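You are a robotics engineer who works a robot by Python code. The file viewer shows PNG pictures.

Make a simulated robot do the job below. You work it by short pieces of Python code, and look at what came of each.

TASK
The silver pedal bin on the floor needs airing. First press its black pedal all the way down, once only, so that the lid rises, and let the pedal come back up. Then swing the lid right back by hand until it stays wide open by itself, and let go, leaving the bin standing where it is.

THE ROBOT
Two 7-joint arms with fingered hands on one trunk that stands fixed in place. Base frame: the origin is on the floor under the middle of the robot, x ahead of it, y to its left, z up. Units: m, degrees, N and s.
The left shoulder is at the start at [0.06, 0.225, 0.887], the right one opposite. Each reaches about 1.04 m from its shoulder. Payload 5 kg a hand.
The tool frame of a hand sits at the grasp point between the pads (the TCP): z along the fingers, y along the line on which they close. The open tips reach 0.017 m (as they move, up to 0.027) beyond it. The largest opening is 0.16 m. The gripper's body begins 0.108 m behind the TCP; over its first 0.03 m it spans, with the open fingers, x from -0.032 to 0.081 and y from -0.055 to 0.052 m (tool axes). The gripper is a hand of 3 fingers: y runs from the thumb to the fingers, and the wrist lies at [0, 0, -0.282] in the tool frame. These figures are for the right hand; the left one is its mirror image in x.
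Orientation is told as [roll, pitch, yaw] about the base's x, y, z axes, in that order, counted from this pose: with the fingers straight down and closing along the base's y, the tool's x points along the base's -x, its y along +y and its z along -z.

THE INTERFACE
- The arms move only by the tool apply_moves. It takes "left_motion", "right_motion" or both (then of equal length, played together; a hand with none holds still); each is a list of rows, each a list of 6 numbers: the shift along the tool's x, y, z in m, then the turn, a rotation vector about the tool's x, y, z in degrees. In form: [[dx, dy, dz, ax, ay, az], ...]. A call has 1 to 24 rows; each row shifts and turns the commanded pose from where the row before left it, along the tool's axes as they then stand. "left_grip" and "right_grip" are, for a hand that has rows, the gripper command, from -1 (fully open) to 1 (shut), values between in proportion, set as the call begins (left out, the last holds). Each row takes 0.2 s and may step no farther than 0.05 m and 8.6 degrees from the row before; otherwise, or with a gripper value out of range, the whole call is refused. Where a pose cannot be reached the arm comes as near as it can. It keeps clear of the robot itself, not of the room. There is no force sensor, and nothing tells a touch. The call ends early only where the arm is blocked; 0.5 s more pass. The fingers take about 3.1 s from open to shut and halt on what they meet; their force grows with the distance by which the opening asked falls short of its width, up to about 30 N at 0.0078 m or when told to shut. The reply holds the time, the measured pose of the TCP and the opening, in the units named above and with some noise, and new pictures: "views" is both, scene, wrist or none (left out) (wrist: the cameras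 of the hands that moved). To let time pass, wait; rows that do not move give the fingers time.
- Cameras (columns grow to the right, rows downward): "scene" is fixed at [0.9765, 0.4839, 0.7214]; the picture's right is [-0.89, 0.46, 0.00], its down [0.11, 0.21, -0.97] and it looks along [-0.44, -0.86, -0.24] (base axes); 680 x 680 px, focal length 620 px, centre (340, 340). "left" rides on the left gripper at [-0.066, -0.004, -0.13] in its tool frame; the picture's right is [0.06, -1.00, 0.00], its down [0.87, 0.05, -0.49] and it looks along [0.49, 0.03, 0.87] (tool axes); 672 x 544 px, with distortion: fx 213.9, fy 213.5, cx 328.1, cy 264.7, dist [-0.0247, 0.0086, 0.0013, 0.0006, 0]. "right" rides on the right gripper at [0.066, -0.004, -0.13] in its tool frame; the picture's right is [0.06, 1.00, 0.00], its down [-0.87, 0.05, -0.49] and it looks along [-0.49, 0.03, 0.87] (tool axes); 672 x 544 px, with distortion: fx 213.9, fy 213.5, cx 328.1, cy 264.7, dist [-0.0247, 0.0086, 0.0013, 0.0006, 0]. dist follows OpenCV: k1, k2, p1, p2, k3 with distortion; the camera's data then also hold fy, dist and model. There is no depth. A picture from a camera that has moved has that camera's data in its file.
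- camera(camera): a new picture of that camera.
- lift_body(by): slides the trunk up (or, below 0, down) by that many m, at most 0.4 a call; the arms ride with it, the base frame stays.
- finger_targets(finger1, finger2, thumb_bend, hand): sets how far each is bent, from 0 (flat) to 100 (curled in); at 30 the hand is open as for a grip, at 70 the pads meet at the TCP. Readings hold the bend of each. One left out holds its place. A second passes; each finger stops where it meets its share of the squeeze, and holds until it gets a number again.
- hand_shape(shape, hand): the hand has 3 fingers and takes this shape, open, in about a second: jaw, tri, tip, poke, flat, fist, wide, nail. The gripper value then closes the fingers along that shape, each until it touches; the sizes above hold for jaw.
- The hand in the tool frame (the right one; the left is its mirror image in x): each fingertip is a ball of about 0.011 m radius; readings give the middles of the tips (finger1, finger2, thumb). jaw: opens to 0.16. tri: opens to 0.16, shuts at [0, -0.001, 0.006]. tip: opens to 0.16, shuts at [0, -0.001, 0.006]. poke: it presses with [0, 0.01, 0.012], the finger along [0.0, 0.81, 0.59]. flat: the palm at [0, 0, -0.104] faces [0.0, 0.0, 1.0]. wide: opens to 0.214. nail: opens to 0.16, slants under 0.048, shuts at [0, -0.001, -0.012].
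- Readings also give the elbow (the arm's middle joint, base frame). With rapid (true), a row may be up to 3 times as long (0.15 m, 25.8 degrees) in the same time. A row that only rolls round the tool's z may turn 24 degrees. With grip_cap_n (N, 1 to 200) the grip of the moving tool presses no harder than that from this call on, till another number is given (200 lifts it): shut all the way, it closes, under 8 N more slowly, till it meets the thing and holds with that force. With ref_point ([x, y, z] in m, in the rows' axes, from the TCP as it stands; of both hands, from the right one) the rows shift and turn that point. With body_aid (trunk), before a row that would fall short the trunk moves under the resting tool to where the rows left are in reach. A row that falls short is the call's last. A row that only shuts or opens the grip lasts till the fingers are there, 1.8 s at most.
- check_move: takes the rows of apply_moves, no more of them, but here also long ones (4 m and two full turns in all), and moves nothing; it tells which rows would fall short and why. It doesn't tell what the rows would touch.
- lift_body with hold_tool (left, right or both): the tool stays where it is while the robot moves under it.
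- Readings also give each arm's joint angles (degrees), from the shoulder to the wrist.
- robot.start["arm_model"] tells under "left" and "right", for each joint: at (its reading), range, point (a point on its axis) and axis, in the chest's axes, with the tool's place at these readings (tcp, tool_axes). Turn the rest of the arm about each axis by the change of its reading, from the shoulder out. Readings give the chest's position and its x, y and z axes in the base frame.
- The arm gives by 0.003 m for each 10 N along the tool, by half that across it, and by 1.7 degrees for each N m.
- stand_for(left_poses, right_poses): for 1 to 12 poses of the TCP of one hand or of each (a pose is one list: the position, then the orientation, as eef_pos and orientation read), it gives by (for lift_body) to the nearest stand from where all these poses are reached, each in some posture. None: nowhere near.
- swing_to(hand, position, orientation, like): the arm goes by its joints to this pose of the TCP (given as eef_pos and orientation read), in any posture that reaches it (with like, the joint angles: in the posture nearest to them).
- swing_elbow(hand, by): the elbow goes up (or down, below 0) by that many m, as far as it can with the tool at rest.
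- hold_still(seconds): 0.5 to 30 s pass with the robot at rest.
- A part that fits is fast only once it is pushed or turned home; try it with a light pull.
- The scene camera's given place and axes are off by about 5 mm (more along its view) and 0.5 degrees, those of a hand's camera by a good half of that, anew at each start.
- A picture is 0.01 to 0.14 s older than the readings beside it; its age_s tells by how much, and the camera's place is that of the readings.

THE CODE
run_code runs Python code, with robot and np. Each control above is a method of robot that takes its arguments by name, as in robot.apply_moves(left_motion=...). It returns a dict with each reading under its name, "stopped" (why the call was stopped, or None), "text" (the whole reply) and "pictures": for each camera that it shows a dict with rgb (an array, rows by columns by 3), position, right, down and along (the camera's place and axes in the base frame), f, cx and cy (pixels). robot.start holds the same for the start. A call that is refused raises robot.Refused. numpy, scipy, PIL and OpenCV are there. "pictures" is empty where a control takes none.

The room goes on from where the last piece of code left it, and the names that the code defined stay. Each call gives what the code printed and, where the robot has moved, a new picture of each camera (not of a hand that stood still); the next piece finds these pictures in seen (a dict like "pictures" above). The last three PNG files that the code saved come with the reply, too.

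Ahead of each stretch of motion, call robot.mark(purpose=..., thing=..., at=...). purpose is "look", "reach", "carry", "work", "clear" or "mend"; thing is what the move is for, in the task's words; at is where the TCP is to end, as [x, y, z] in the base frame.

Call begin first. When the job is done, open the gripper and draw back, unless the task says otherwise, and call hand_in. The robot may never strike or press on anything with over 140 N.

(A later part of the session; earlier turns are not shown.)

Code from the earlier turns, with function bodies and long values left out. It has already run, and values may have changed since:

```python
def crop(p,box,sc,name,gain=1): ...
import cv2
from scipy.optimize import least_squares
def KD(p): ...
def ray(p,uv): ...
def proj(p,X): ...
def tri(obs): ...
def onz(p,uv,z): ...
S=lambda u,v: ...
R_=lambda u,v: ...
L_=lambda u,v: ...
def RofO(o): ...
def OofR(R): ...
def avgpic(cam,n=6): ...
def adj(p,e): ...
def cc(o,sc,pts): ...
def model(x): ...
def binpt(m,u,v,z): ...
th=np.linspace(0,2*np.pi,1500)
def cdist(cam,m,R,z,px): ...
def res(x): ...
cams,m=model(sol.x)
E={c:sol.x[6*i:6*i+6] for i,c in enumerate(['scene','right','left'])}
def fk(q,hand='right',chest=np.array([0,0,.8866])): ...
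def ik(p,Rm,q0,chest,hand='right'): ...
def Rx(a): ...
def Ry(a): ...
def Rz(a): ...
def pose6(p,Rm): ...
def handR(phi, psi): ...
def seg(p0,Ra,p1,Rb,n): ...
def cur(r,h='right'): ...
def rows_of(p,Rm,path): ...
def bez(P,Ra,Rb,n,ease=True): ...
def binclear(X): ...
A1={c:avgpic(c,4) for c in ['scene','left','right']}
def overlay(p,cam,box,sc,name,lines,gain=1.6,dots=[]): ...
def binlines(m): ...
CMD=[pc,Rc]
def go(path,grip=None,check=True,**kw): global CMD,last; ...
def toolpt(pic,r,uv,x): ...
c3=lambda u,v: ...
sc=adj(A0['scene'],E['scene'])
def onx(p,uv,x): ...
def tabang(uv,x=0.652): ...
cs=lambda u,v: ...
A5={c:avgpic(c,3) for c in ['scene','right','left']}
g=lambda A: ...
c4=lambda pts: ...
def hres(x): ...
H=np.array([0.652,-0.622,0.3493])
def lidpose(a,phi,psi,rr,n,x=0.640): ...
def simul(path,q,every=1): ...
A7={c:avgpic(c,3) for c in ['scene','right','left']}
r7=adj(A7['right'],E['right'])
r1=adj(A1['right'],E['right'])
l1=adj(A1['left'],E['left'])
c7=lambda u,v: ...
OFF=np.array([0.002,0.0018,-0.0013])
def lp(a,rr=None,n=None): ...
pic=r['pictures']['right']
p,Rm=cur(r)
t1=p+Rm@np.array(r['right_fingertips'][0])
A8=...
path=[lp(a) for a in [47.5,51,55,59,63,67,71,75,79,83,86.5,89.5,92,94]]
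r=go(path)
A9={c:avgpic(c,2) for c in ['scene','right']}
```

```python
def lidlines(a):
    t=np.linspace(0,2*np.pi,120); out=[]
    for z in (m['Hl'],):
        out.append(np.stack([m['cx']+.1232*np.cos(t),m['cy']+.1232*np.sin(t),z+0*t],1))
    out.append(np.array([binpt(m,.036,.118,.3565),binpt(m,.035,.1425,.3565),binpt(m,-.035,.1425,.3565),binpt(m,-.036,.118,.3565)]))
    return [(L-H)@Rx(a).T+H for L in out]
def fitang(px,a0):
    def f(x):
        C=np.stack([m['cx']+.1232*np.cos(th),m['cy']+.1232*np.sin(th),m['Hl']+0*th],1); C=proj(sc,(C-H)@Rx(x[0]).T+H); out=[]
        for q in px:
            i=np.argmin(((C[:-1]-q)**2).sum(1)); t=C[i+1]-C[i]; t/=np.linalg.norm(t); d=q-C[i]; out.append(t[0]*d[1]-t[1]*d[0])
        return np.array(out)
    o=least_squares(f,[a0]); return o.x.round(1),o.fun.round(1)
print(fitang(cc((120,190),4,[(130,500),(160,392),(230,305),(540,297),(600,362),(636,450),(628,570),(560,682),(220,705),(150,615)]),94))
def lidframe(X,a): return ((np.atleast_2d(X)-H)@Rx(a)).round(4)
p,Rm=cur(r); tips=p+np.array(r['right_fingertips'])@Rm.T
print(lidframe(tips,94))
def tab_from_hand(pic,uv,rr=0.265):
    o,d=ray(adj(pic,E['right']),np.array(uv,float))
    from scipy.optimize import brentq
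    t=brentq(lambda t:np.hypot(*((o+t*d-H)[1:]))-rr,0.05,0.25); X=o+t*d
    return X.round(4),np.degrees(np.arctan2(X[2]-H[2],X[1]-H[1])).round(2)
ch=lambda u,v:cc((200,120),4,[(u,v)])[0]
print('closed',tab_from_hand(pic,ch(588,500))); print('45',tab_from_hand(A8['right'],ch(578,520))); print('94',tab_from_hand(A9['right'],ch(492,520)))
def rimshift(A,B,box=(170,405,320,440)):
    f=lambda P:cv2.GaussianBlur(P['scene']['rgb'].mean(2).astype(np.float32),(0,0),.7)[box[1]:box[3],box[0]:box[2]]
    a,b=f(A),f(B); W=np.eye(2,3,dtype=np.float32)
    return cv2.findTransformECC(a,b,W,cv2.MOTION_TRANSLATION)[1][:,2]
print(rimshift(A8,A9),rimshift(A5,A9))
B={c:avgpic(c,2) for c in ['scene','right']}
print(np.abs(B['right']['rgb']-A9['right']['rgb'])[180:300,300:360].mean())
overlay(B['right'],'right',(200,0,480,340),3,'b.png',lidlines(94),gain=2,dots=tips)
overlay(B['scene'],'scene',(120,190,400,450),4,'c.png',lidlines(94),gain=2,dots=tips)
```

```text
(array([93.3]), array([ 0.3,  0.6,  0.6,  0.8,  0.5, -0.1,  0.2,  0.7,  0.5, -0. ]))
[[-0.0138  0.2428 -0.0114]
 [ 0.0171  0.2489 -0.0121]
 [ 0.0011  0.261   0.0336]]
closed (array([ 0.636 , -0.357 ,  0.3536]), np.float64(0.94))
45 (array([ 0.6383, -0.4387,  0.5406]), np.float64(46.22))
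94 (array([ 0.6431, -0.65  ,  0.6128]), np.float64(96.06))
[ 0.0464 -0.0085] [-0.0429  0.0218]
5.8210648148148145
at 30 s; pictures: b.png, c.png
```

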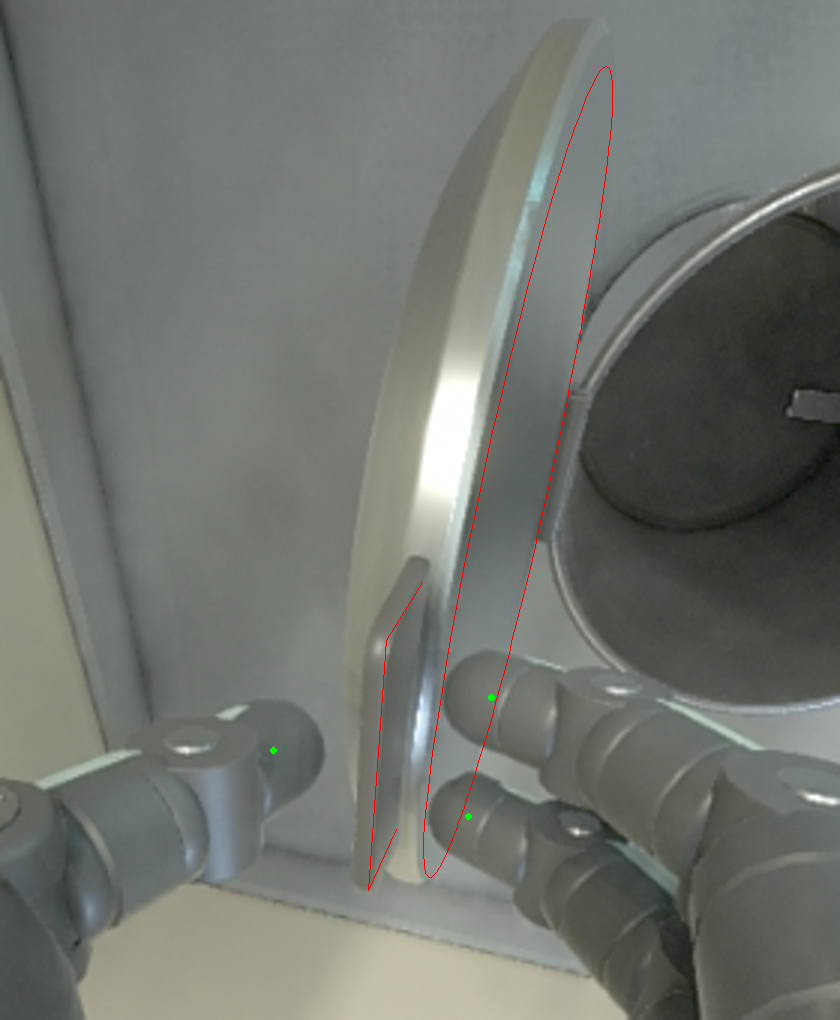

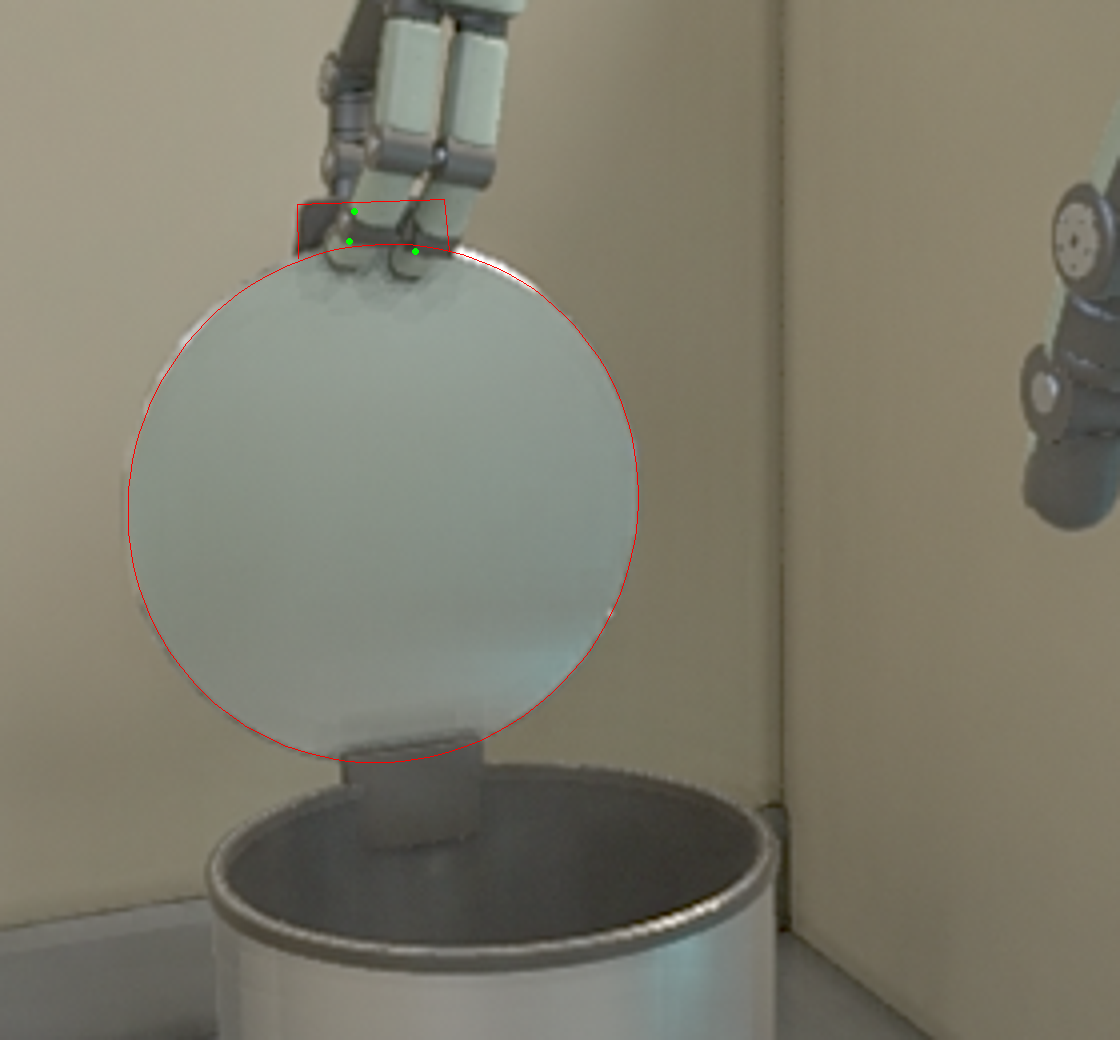

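```python
def step(angs):
    global r
    path=[lp(a) for a in angs]
    robot.mark(purpose='work',thing='lid of the bin',at=[float(v) for v in path[-1][0]])
    r=go(path)
    B={c:avgpic(c,2) for c in ['scene','right']}
    p,Rm=cur(r); tips=p+np.array(r['right_fingertips'])@Rm.T
    print(lidframe(tips,angs[-1]),'rim shift',rimshift(A9,B))
    overlay(B['right'],'right',(200,120,480,340),4,'b.png',lidlines(angs[-1]),gain=2,dots=tips)
    overlay(B['scene'],'scene',(120,190,400,450),4,'c.png',lidlines(angs[-1]),gain=2,dots=tips)
    return B
A10=step([95.3,96.7,98])
```

```text
t 30.9 stopped None pos [ 0.6543 -0.6626  0.6039] err [0.002  0.0047 0.0004] rot err [0.5 0.2 0.1]
 tips [[0.6405, -0.639, 0.5897], [0.6698, -0.6397, 0.5962], [0.6549, -0.6879, 0.6036]] tool [[0.0154, 0.0258, 0.0066], [-0.0145, 0.0239, 0.0065], [0.0005, -0.0248, 0.0049]] w 0.0251 [62.0, 63.0, 64.0]
 q [25.5, 33.7, -6.5, 61.6, -37.2, 69.5, -136.9] elbow [0.292, -0.4374, 0.9301] chest [0.0009, 0.0, 0.6768]
[[-0.0115  0.2404 -0.0166]
 [ 0.0178  0.247  -0.0169]
 [ 0.0029  0.261   0.0298]] rim shift [-0.7391 -2.4194]
at 31 s; pictures: scene, right, b.png, c.png
```

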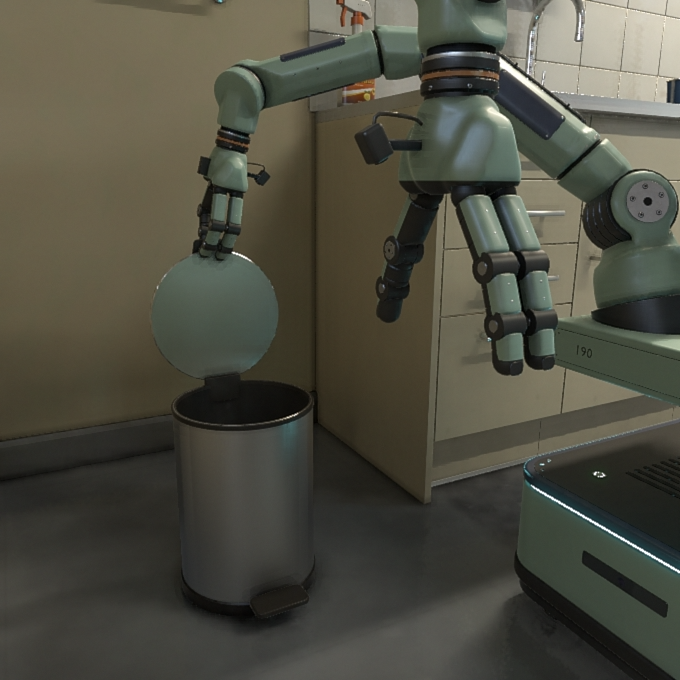

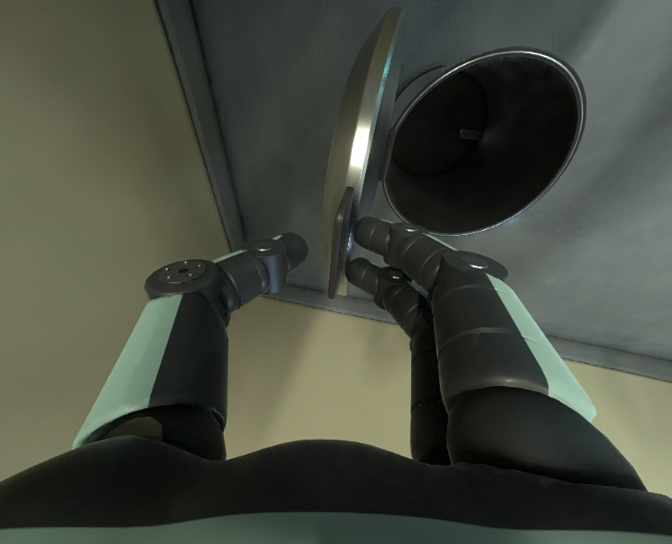

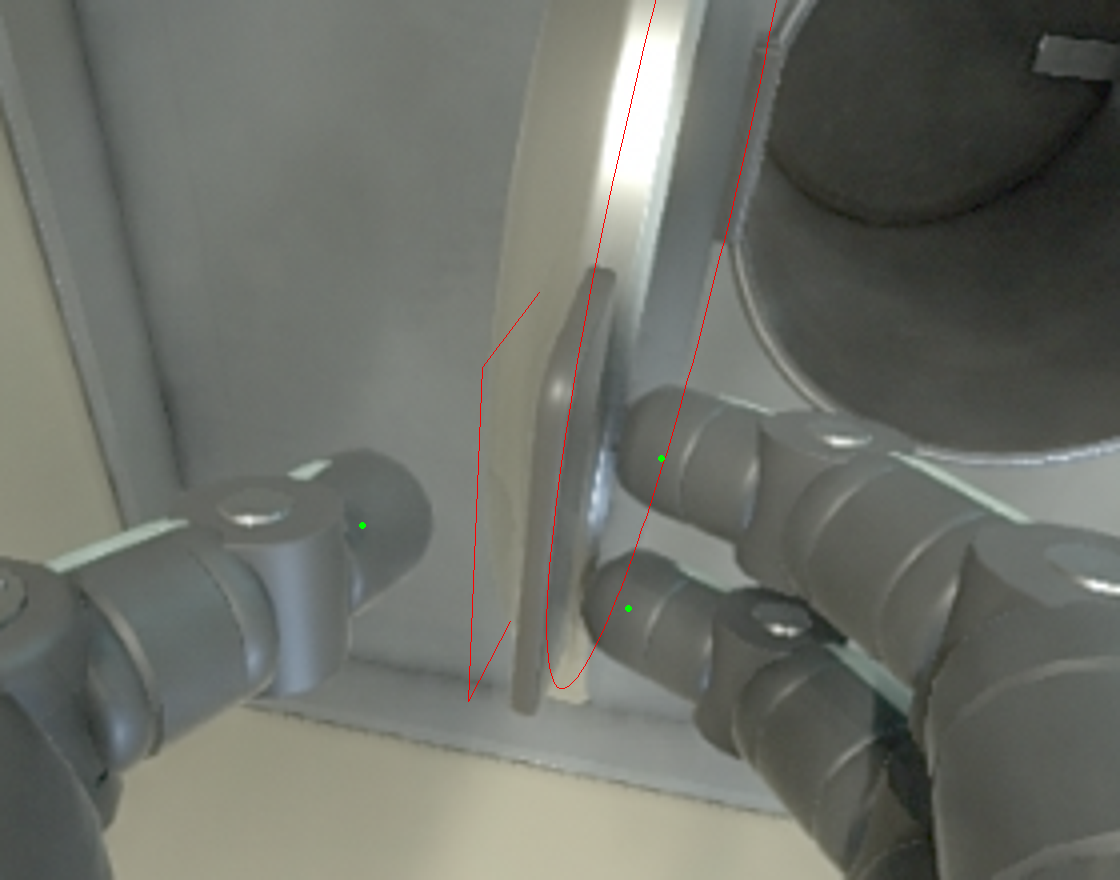

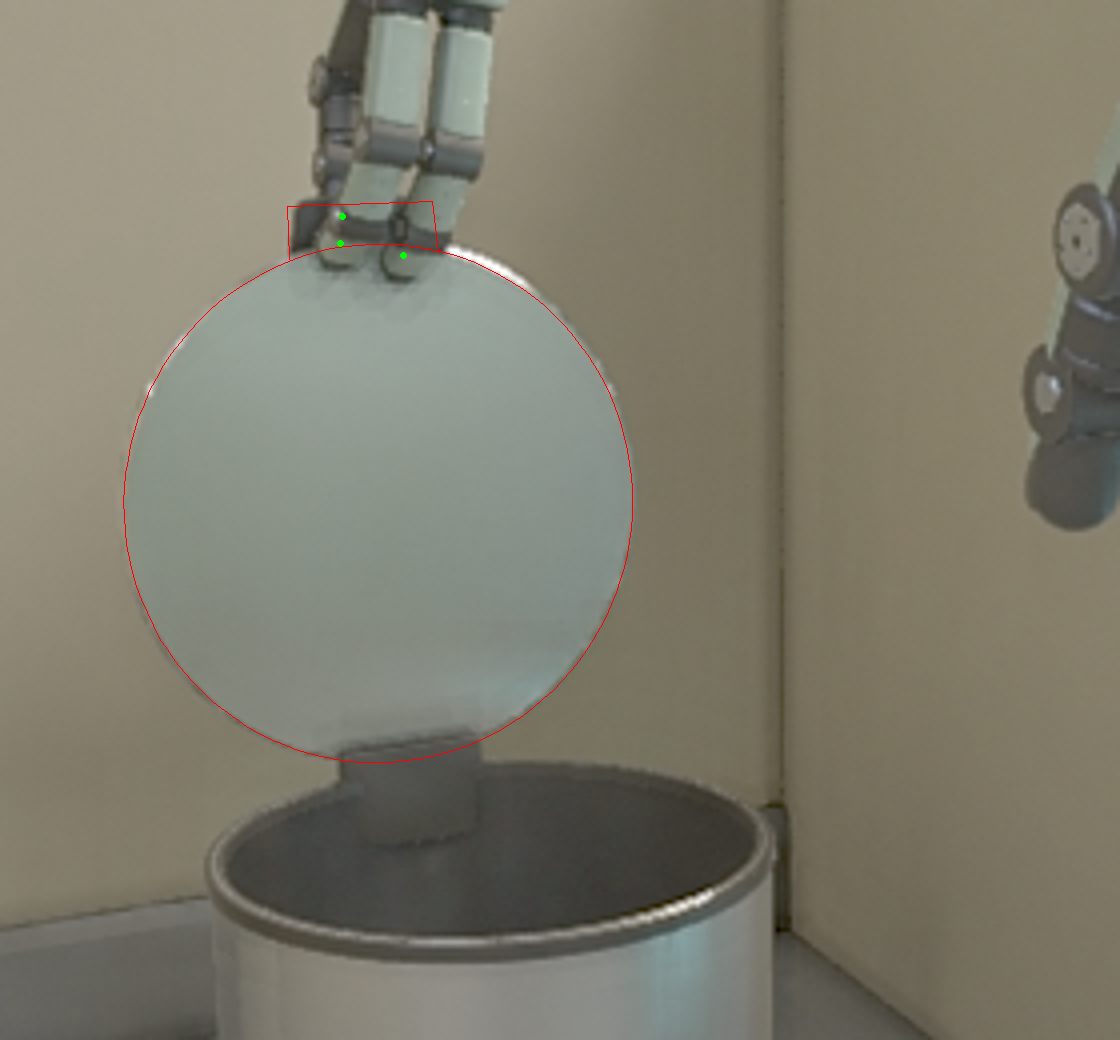

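```python
path=[lp(a) for a in [97.2,96.3,95.4,94.5,93.6]]
robot.mark(purpose='clear',thing='lid of the bin',at=[float(v) for v in path[-1][0]])
r=go(path)
B={c:avgpic(c,2) for c in ['scene','right']}
p,Rm=cur(r); tips=p+np.array(r['right_fingertips'])@Rm.T
print(lidframe(tips,95),'rim shift',rimshift(A9,B),'tab',tab_from_hand(A9['right'],ch(492,520)))
overlay(B['right'],'right',(200,120,480,340),4,'b.png',lidlines(94),gain=2,dots=tips)
A11=B
```

```text
t 32.5 stopped None pos [ 0.652  -0.6466  0.6045] err [-0.0003  0.0017 -0.0013] rot err [ 0.1 -0.2  0. ]
 tips [[0.639, -0.6292, 0.5918], [0.6681, -0.6248, 0.5966], [0.6526, -0.6719, 0.6054]] tool [[0.0145, 0.0198, 0.0054], [-0.0151, 0.023, 0.0062], [0.0005, -0.0248, 0.0049]] w 0.0235 [66.0, 64.0, 64.0]
 q [22.3, 31.3, -7.8, 67.8, -39.4, 64.6, -130.8] elbow [0.2809, -0.4292, 0.9475] chest [0.001, -0.0002, 0.6768]
[[-0.013   0.2422 -0.0139]
 [ 0.0161  0.2466 -0.0187]
 [ 0.0006  0.2595  0.0274]] rim shift [ 0.3102 -0.1362] tab (array([ 0.6431, -0.65  ,  0.6128]), np.float64(96.06))
at 33 s; pictures: scene, right, b.png
```

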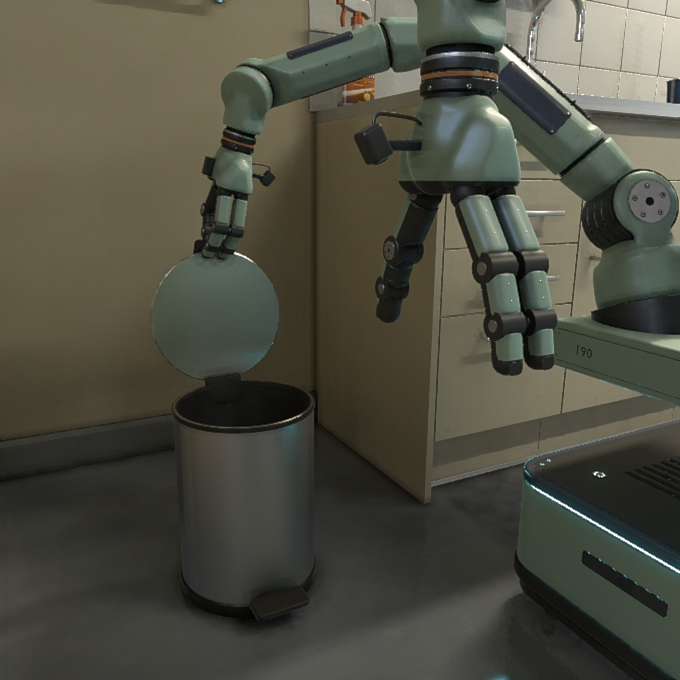

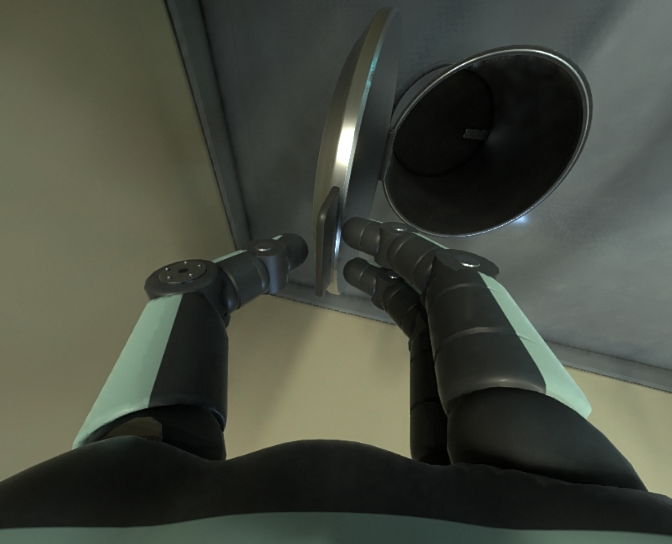

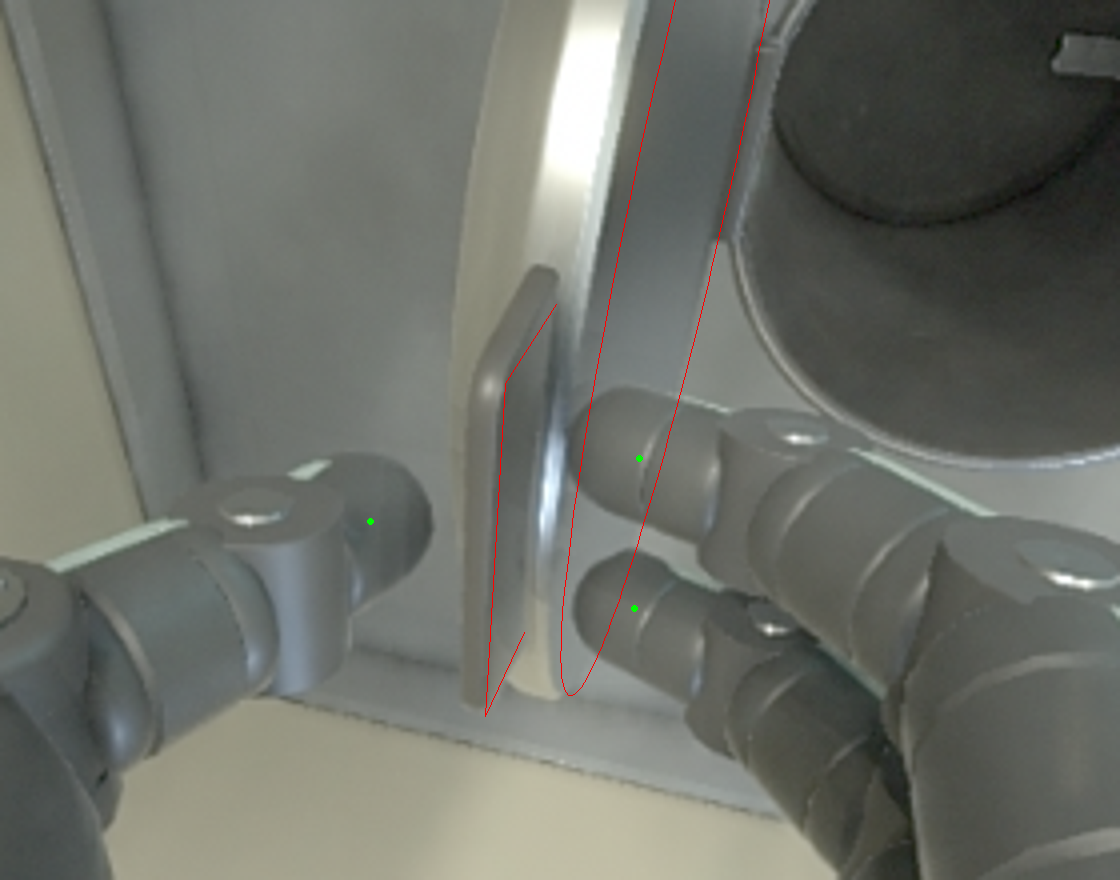

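```python
p0,Rm0=CMD[0].copy(),CMD[1].copy()
offs=[(0,0.001,0.001),(0,0.002,0.004),(0,0.003,0.010),(0,0.004,0.02),(0,0.005,0.034),(-0.002,0.007,0.05),(-0.006,0.011,0.067),(-0.013,0.018,0.083),(-0.023,0.028,0.097),(-0.035,0.040,0.109),(-0.048,0.053,0.119),(-0.061,0.066,0.127),(-0.073,0.078,0.133),(-0.083,0.088,0.137),(-0.09,0.095,0.139),(-0.093,0.098,0.14)]
path=[(p0+np.array(o),Rm0) for o in offs]
simul(path,np.array(r['right_joint angles']),4)
robot.mark(purpose='clear',thing='lid of the bin',at=[float(v) for v in path[-1][0]])
r=go(path,grip=-1)
r=robot.hold_still(seconds=2); print(r['text'])
B={c:avgpic(c,3) for c in ['scene','right']}
print('rim shift',rimshift(A9,B),'base shift',rimshift(A1,B,(175,570,320,625)))
overlay(B['scene'],'scene',(120,200,400,640),3,'c.png',binlines(m)[:3]+lidlines(95),gain=1.9)
```

```text
[ 0.652 -0.644  0.626] [-14. -12.   3.] [  21.   31.   -8.   66.  -40.   68. -132.] 0.0 0.0 elb [ 0.28 -0.42  0.95] wr [ 0.59 -0.58  0.89] dL 0.486 dC 0.136
[ 0.639 -0.63   0.689] [-14. -12.   3.] [  18.   26.   -9.   64.  -43.   76. -135.] 0.0 0.0 elb [ 0.26 -0.41  0.97] wr [ 0.58 -0.57  0.96] dL 0.484 dC 0.147
[ 0.591 -0.582  0.733] [-14. -12.   3.] [  13.   16.   -9.   76.  -47.   77. -130.] 0.0 0.0 elb [ 0.2  -0.39  1.02] wr [ 0.53 -0.52  1.  ] dL 0.472 dC 0.171
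[ 0.559 -0.55   0.746] [-14. -12.   3.] [  10.    9.   -8.   84.  -50.   77. -126.] 0.0 0.0 elb [ 0.16 -0.38  1.04] wr [ 0.5  -0.49  1.01] dL 0.451 dC 0.182
t 36.1 stopped None pos [ 0.5599 -0.5488  0.745 ] err [ 0.0006  0.0015 -0.0008] rot err [ 0.1 -0.2  0. ]
 tips [[0.546, -0.4629, 0.7148], [0.5756, -0.4604, 0.7218], [0.561, -0.6394, 0.7607]] tool [[0.0157, 0.0905, 0.0066], [-0.0148, 0.0914, 0.0058], [0.0001, -0.0918, 0.0055]] w 0.1594 [30.0, 30.0, 30.0]
 q [9.8, 9.2, -7.8, 84.6, -49.8, 76.8, -125.4] elbow [0.1588, -0.381, 1.0342] chest [0.001, -0.0002, 0.6768]
time_s: 38.1
left_eef_pos: [0.6629, 0.078, 0.6035]
left_orientation: [0.0, 0.1, 0.0]
left_width: 0.1599
left_shape: jaw
left_bend: [30.0, 30.0, 30.0]
left_fingertips: [[-0.0157, 0.0913, 0.0058], [0.0144, 0.0912, 0.0055], [0.0004, -0.0921, 0.0046]]
left_joint angles: [-31.9, 45.1, -22.8, 72.6, -27.5, 82.9, 82.3]
left_elbow: [0.3313, 0.1702, 0.9708]
right_eef_pos: [0.5597, -0.5488, 0.7453]
right_orientation: [-13.5, -12.1, 2.8]
right_width: 0.1594
right_shape: jaw
right_bend: [30.0, 30.0, 30.0]
right_fingertips: [[0.0157, 0.0905, 0.0066], [-0.0148, 0.0914, 0.0058], [0.0001, -0.0918, 0.0055]]
right_joint angles: [9.8, 9.2, -7.8, 84.5, -49.8, 77.0, -125.5]
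right_elbow: [0.1588, -0.381, 1.0342]
trunk travel left (down, up): [-0.065, 0.525]
chest position: [0.001, -0.0002, 0.6768]
chest axes: [[1.0, 0.0, -0.0001], [0.0, 1.0, 0.0001], [0.0001, -0.0001, 1.0]]
rim shift [ 0.3311 -0.1108] base shift [ 0.4143 -0.2237]
at 38 s; pictures: scene, right, c.png
```

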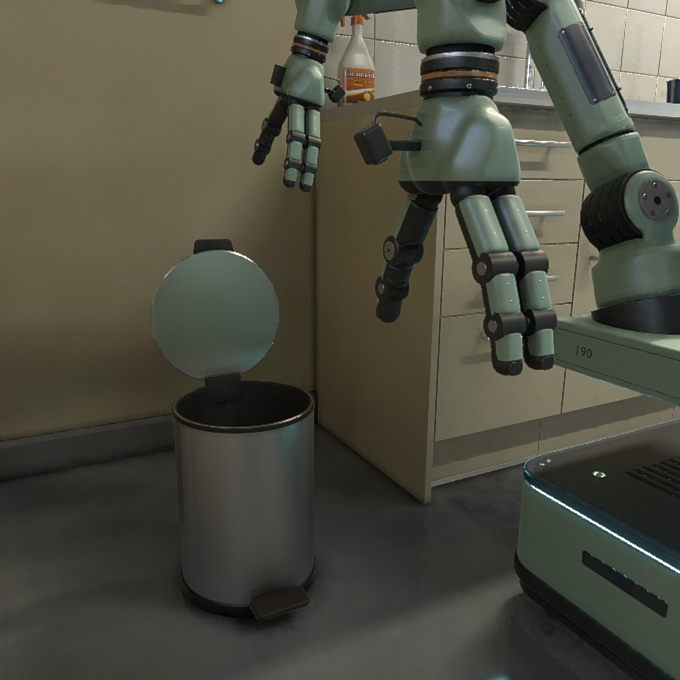

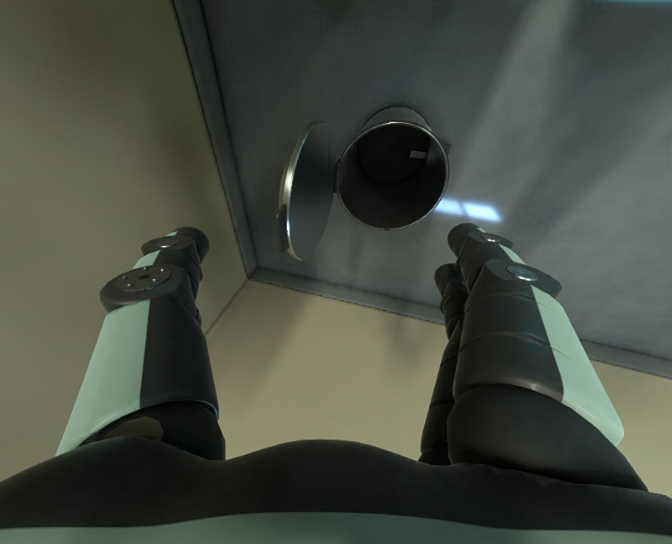

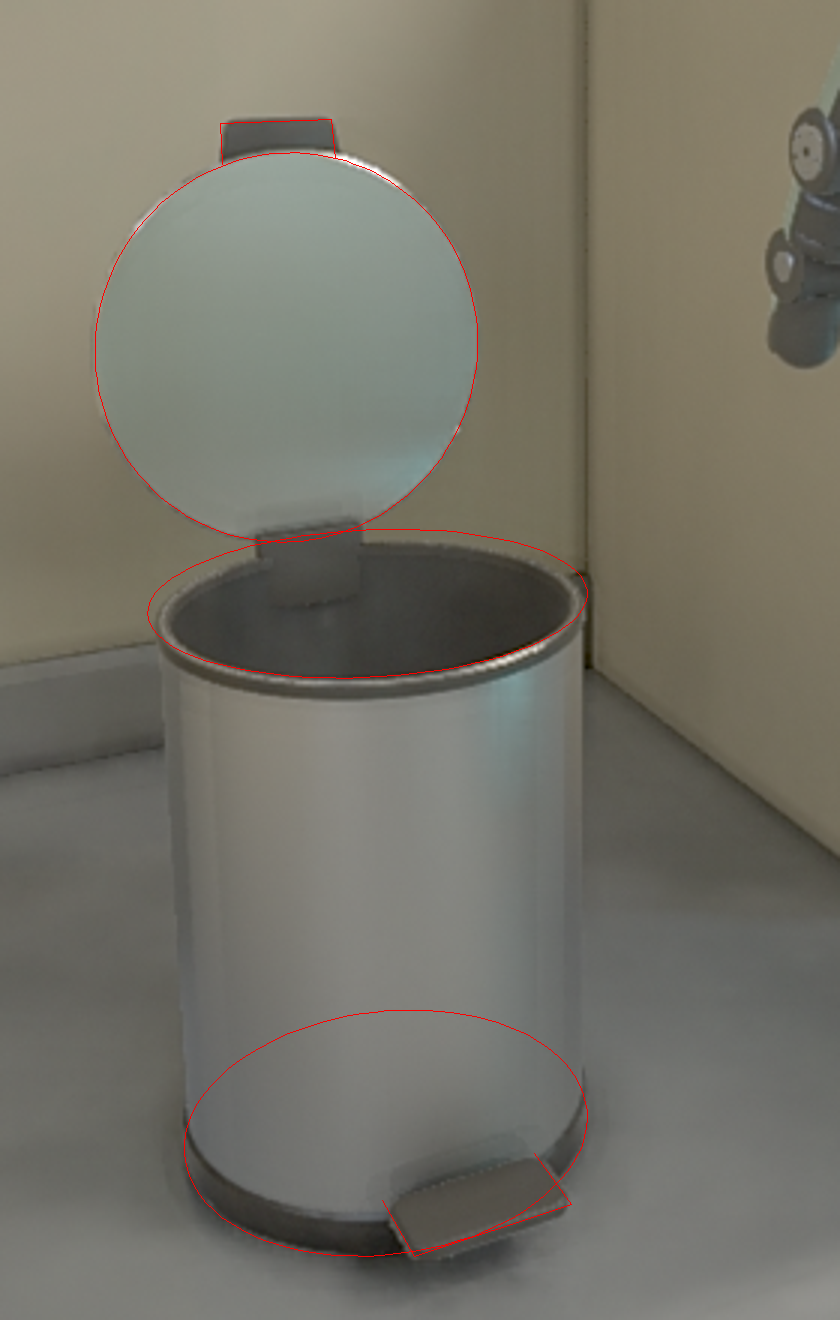

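```python
r=robot.hold_still(seconds=4)
C={c:avgpic(c,3) for c in ['scene']}
print('lid shift px',rimshift(B,C,(185,230,245,262)))
```

```text
lid shift px [-0.0048  0.0001]
at 42 s; pictures: scene
```

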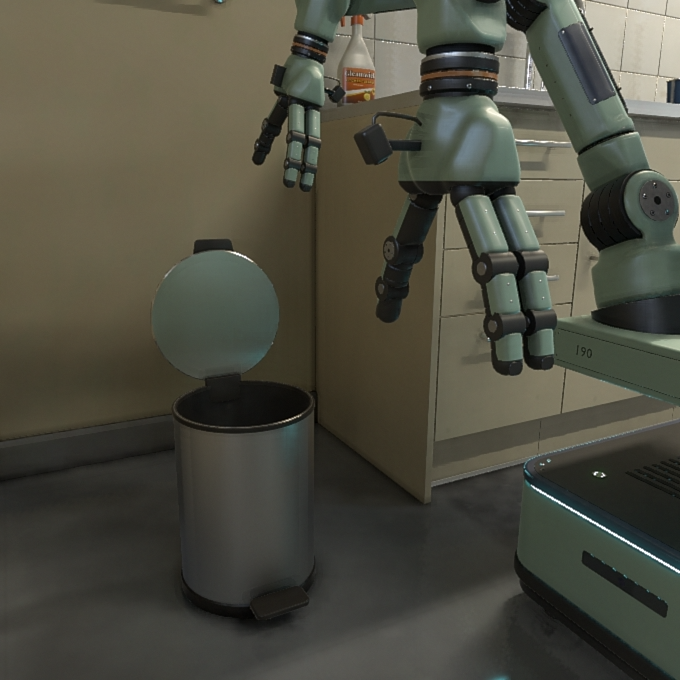

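Request:
hand_in()

```text
Handed in.
```

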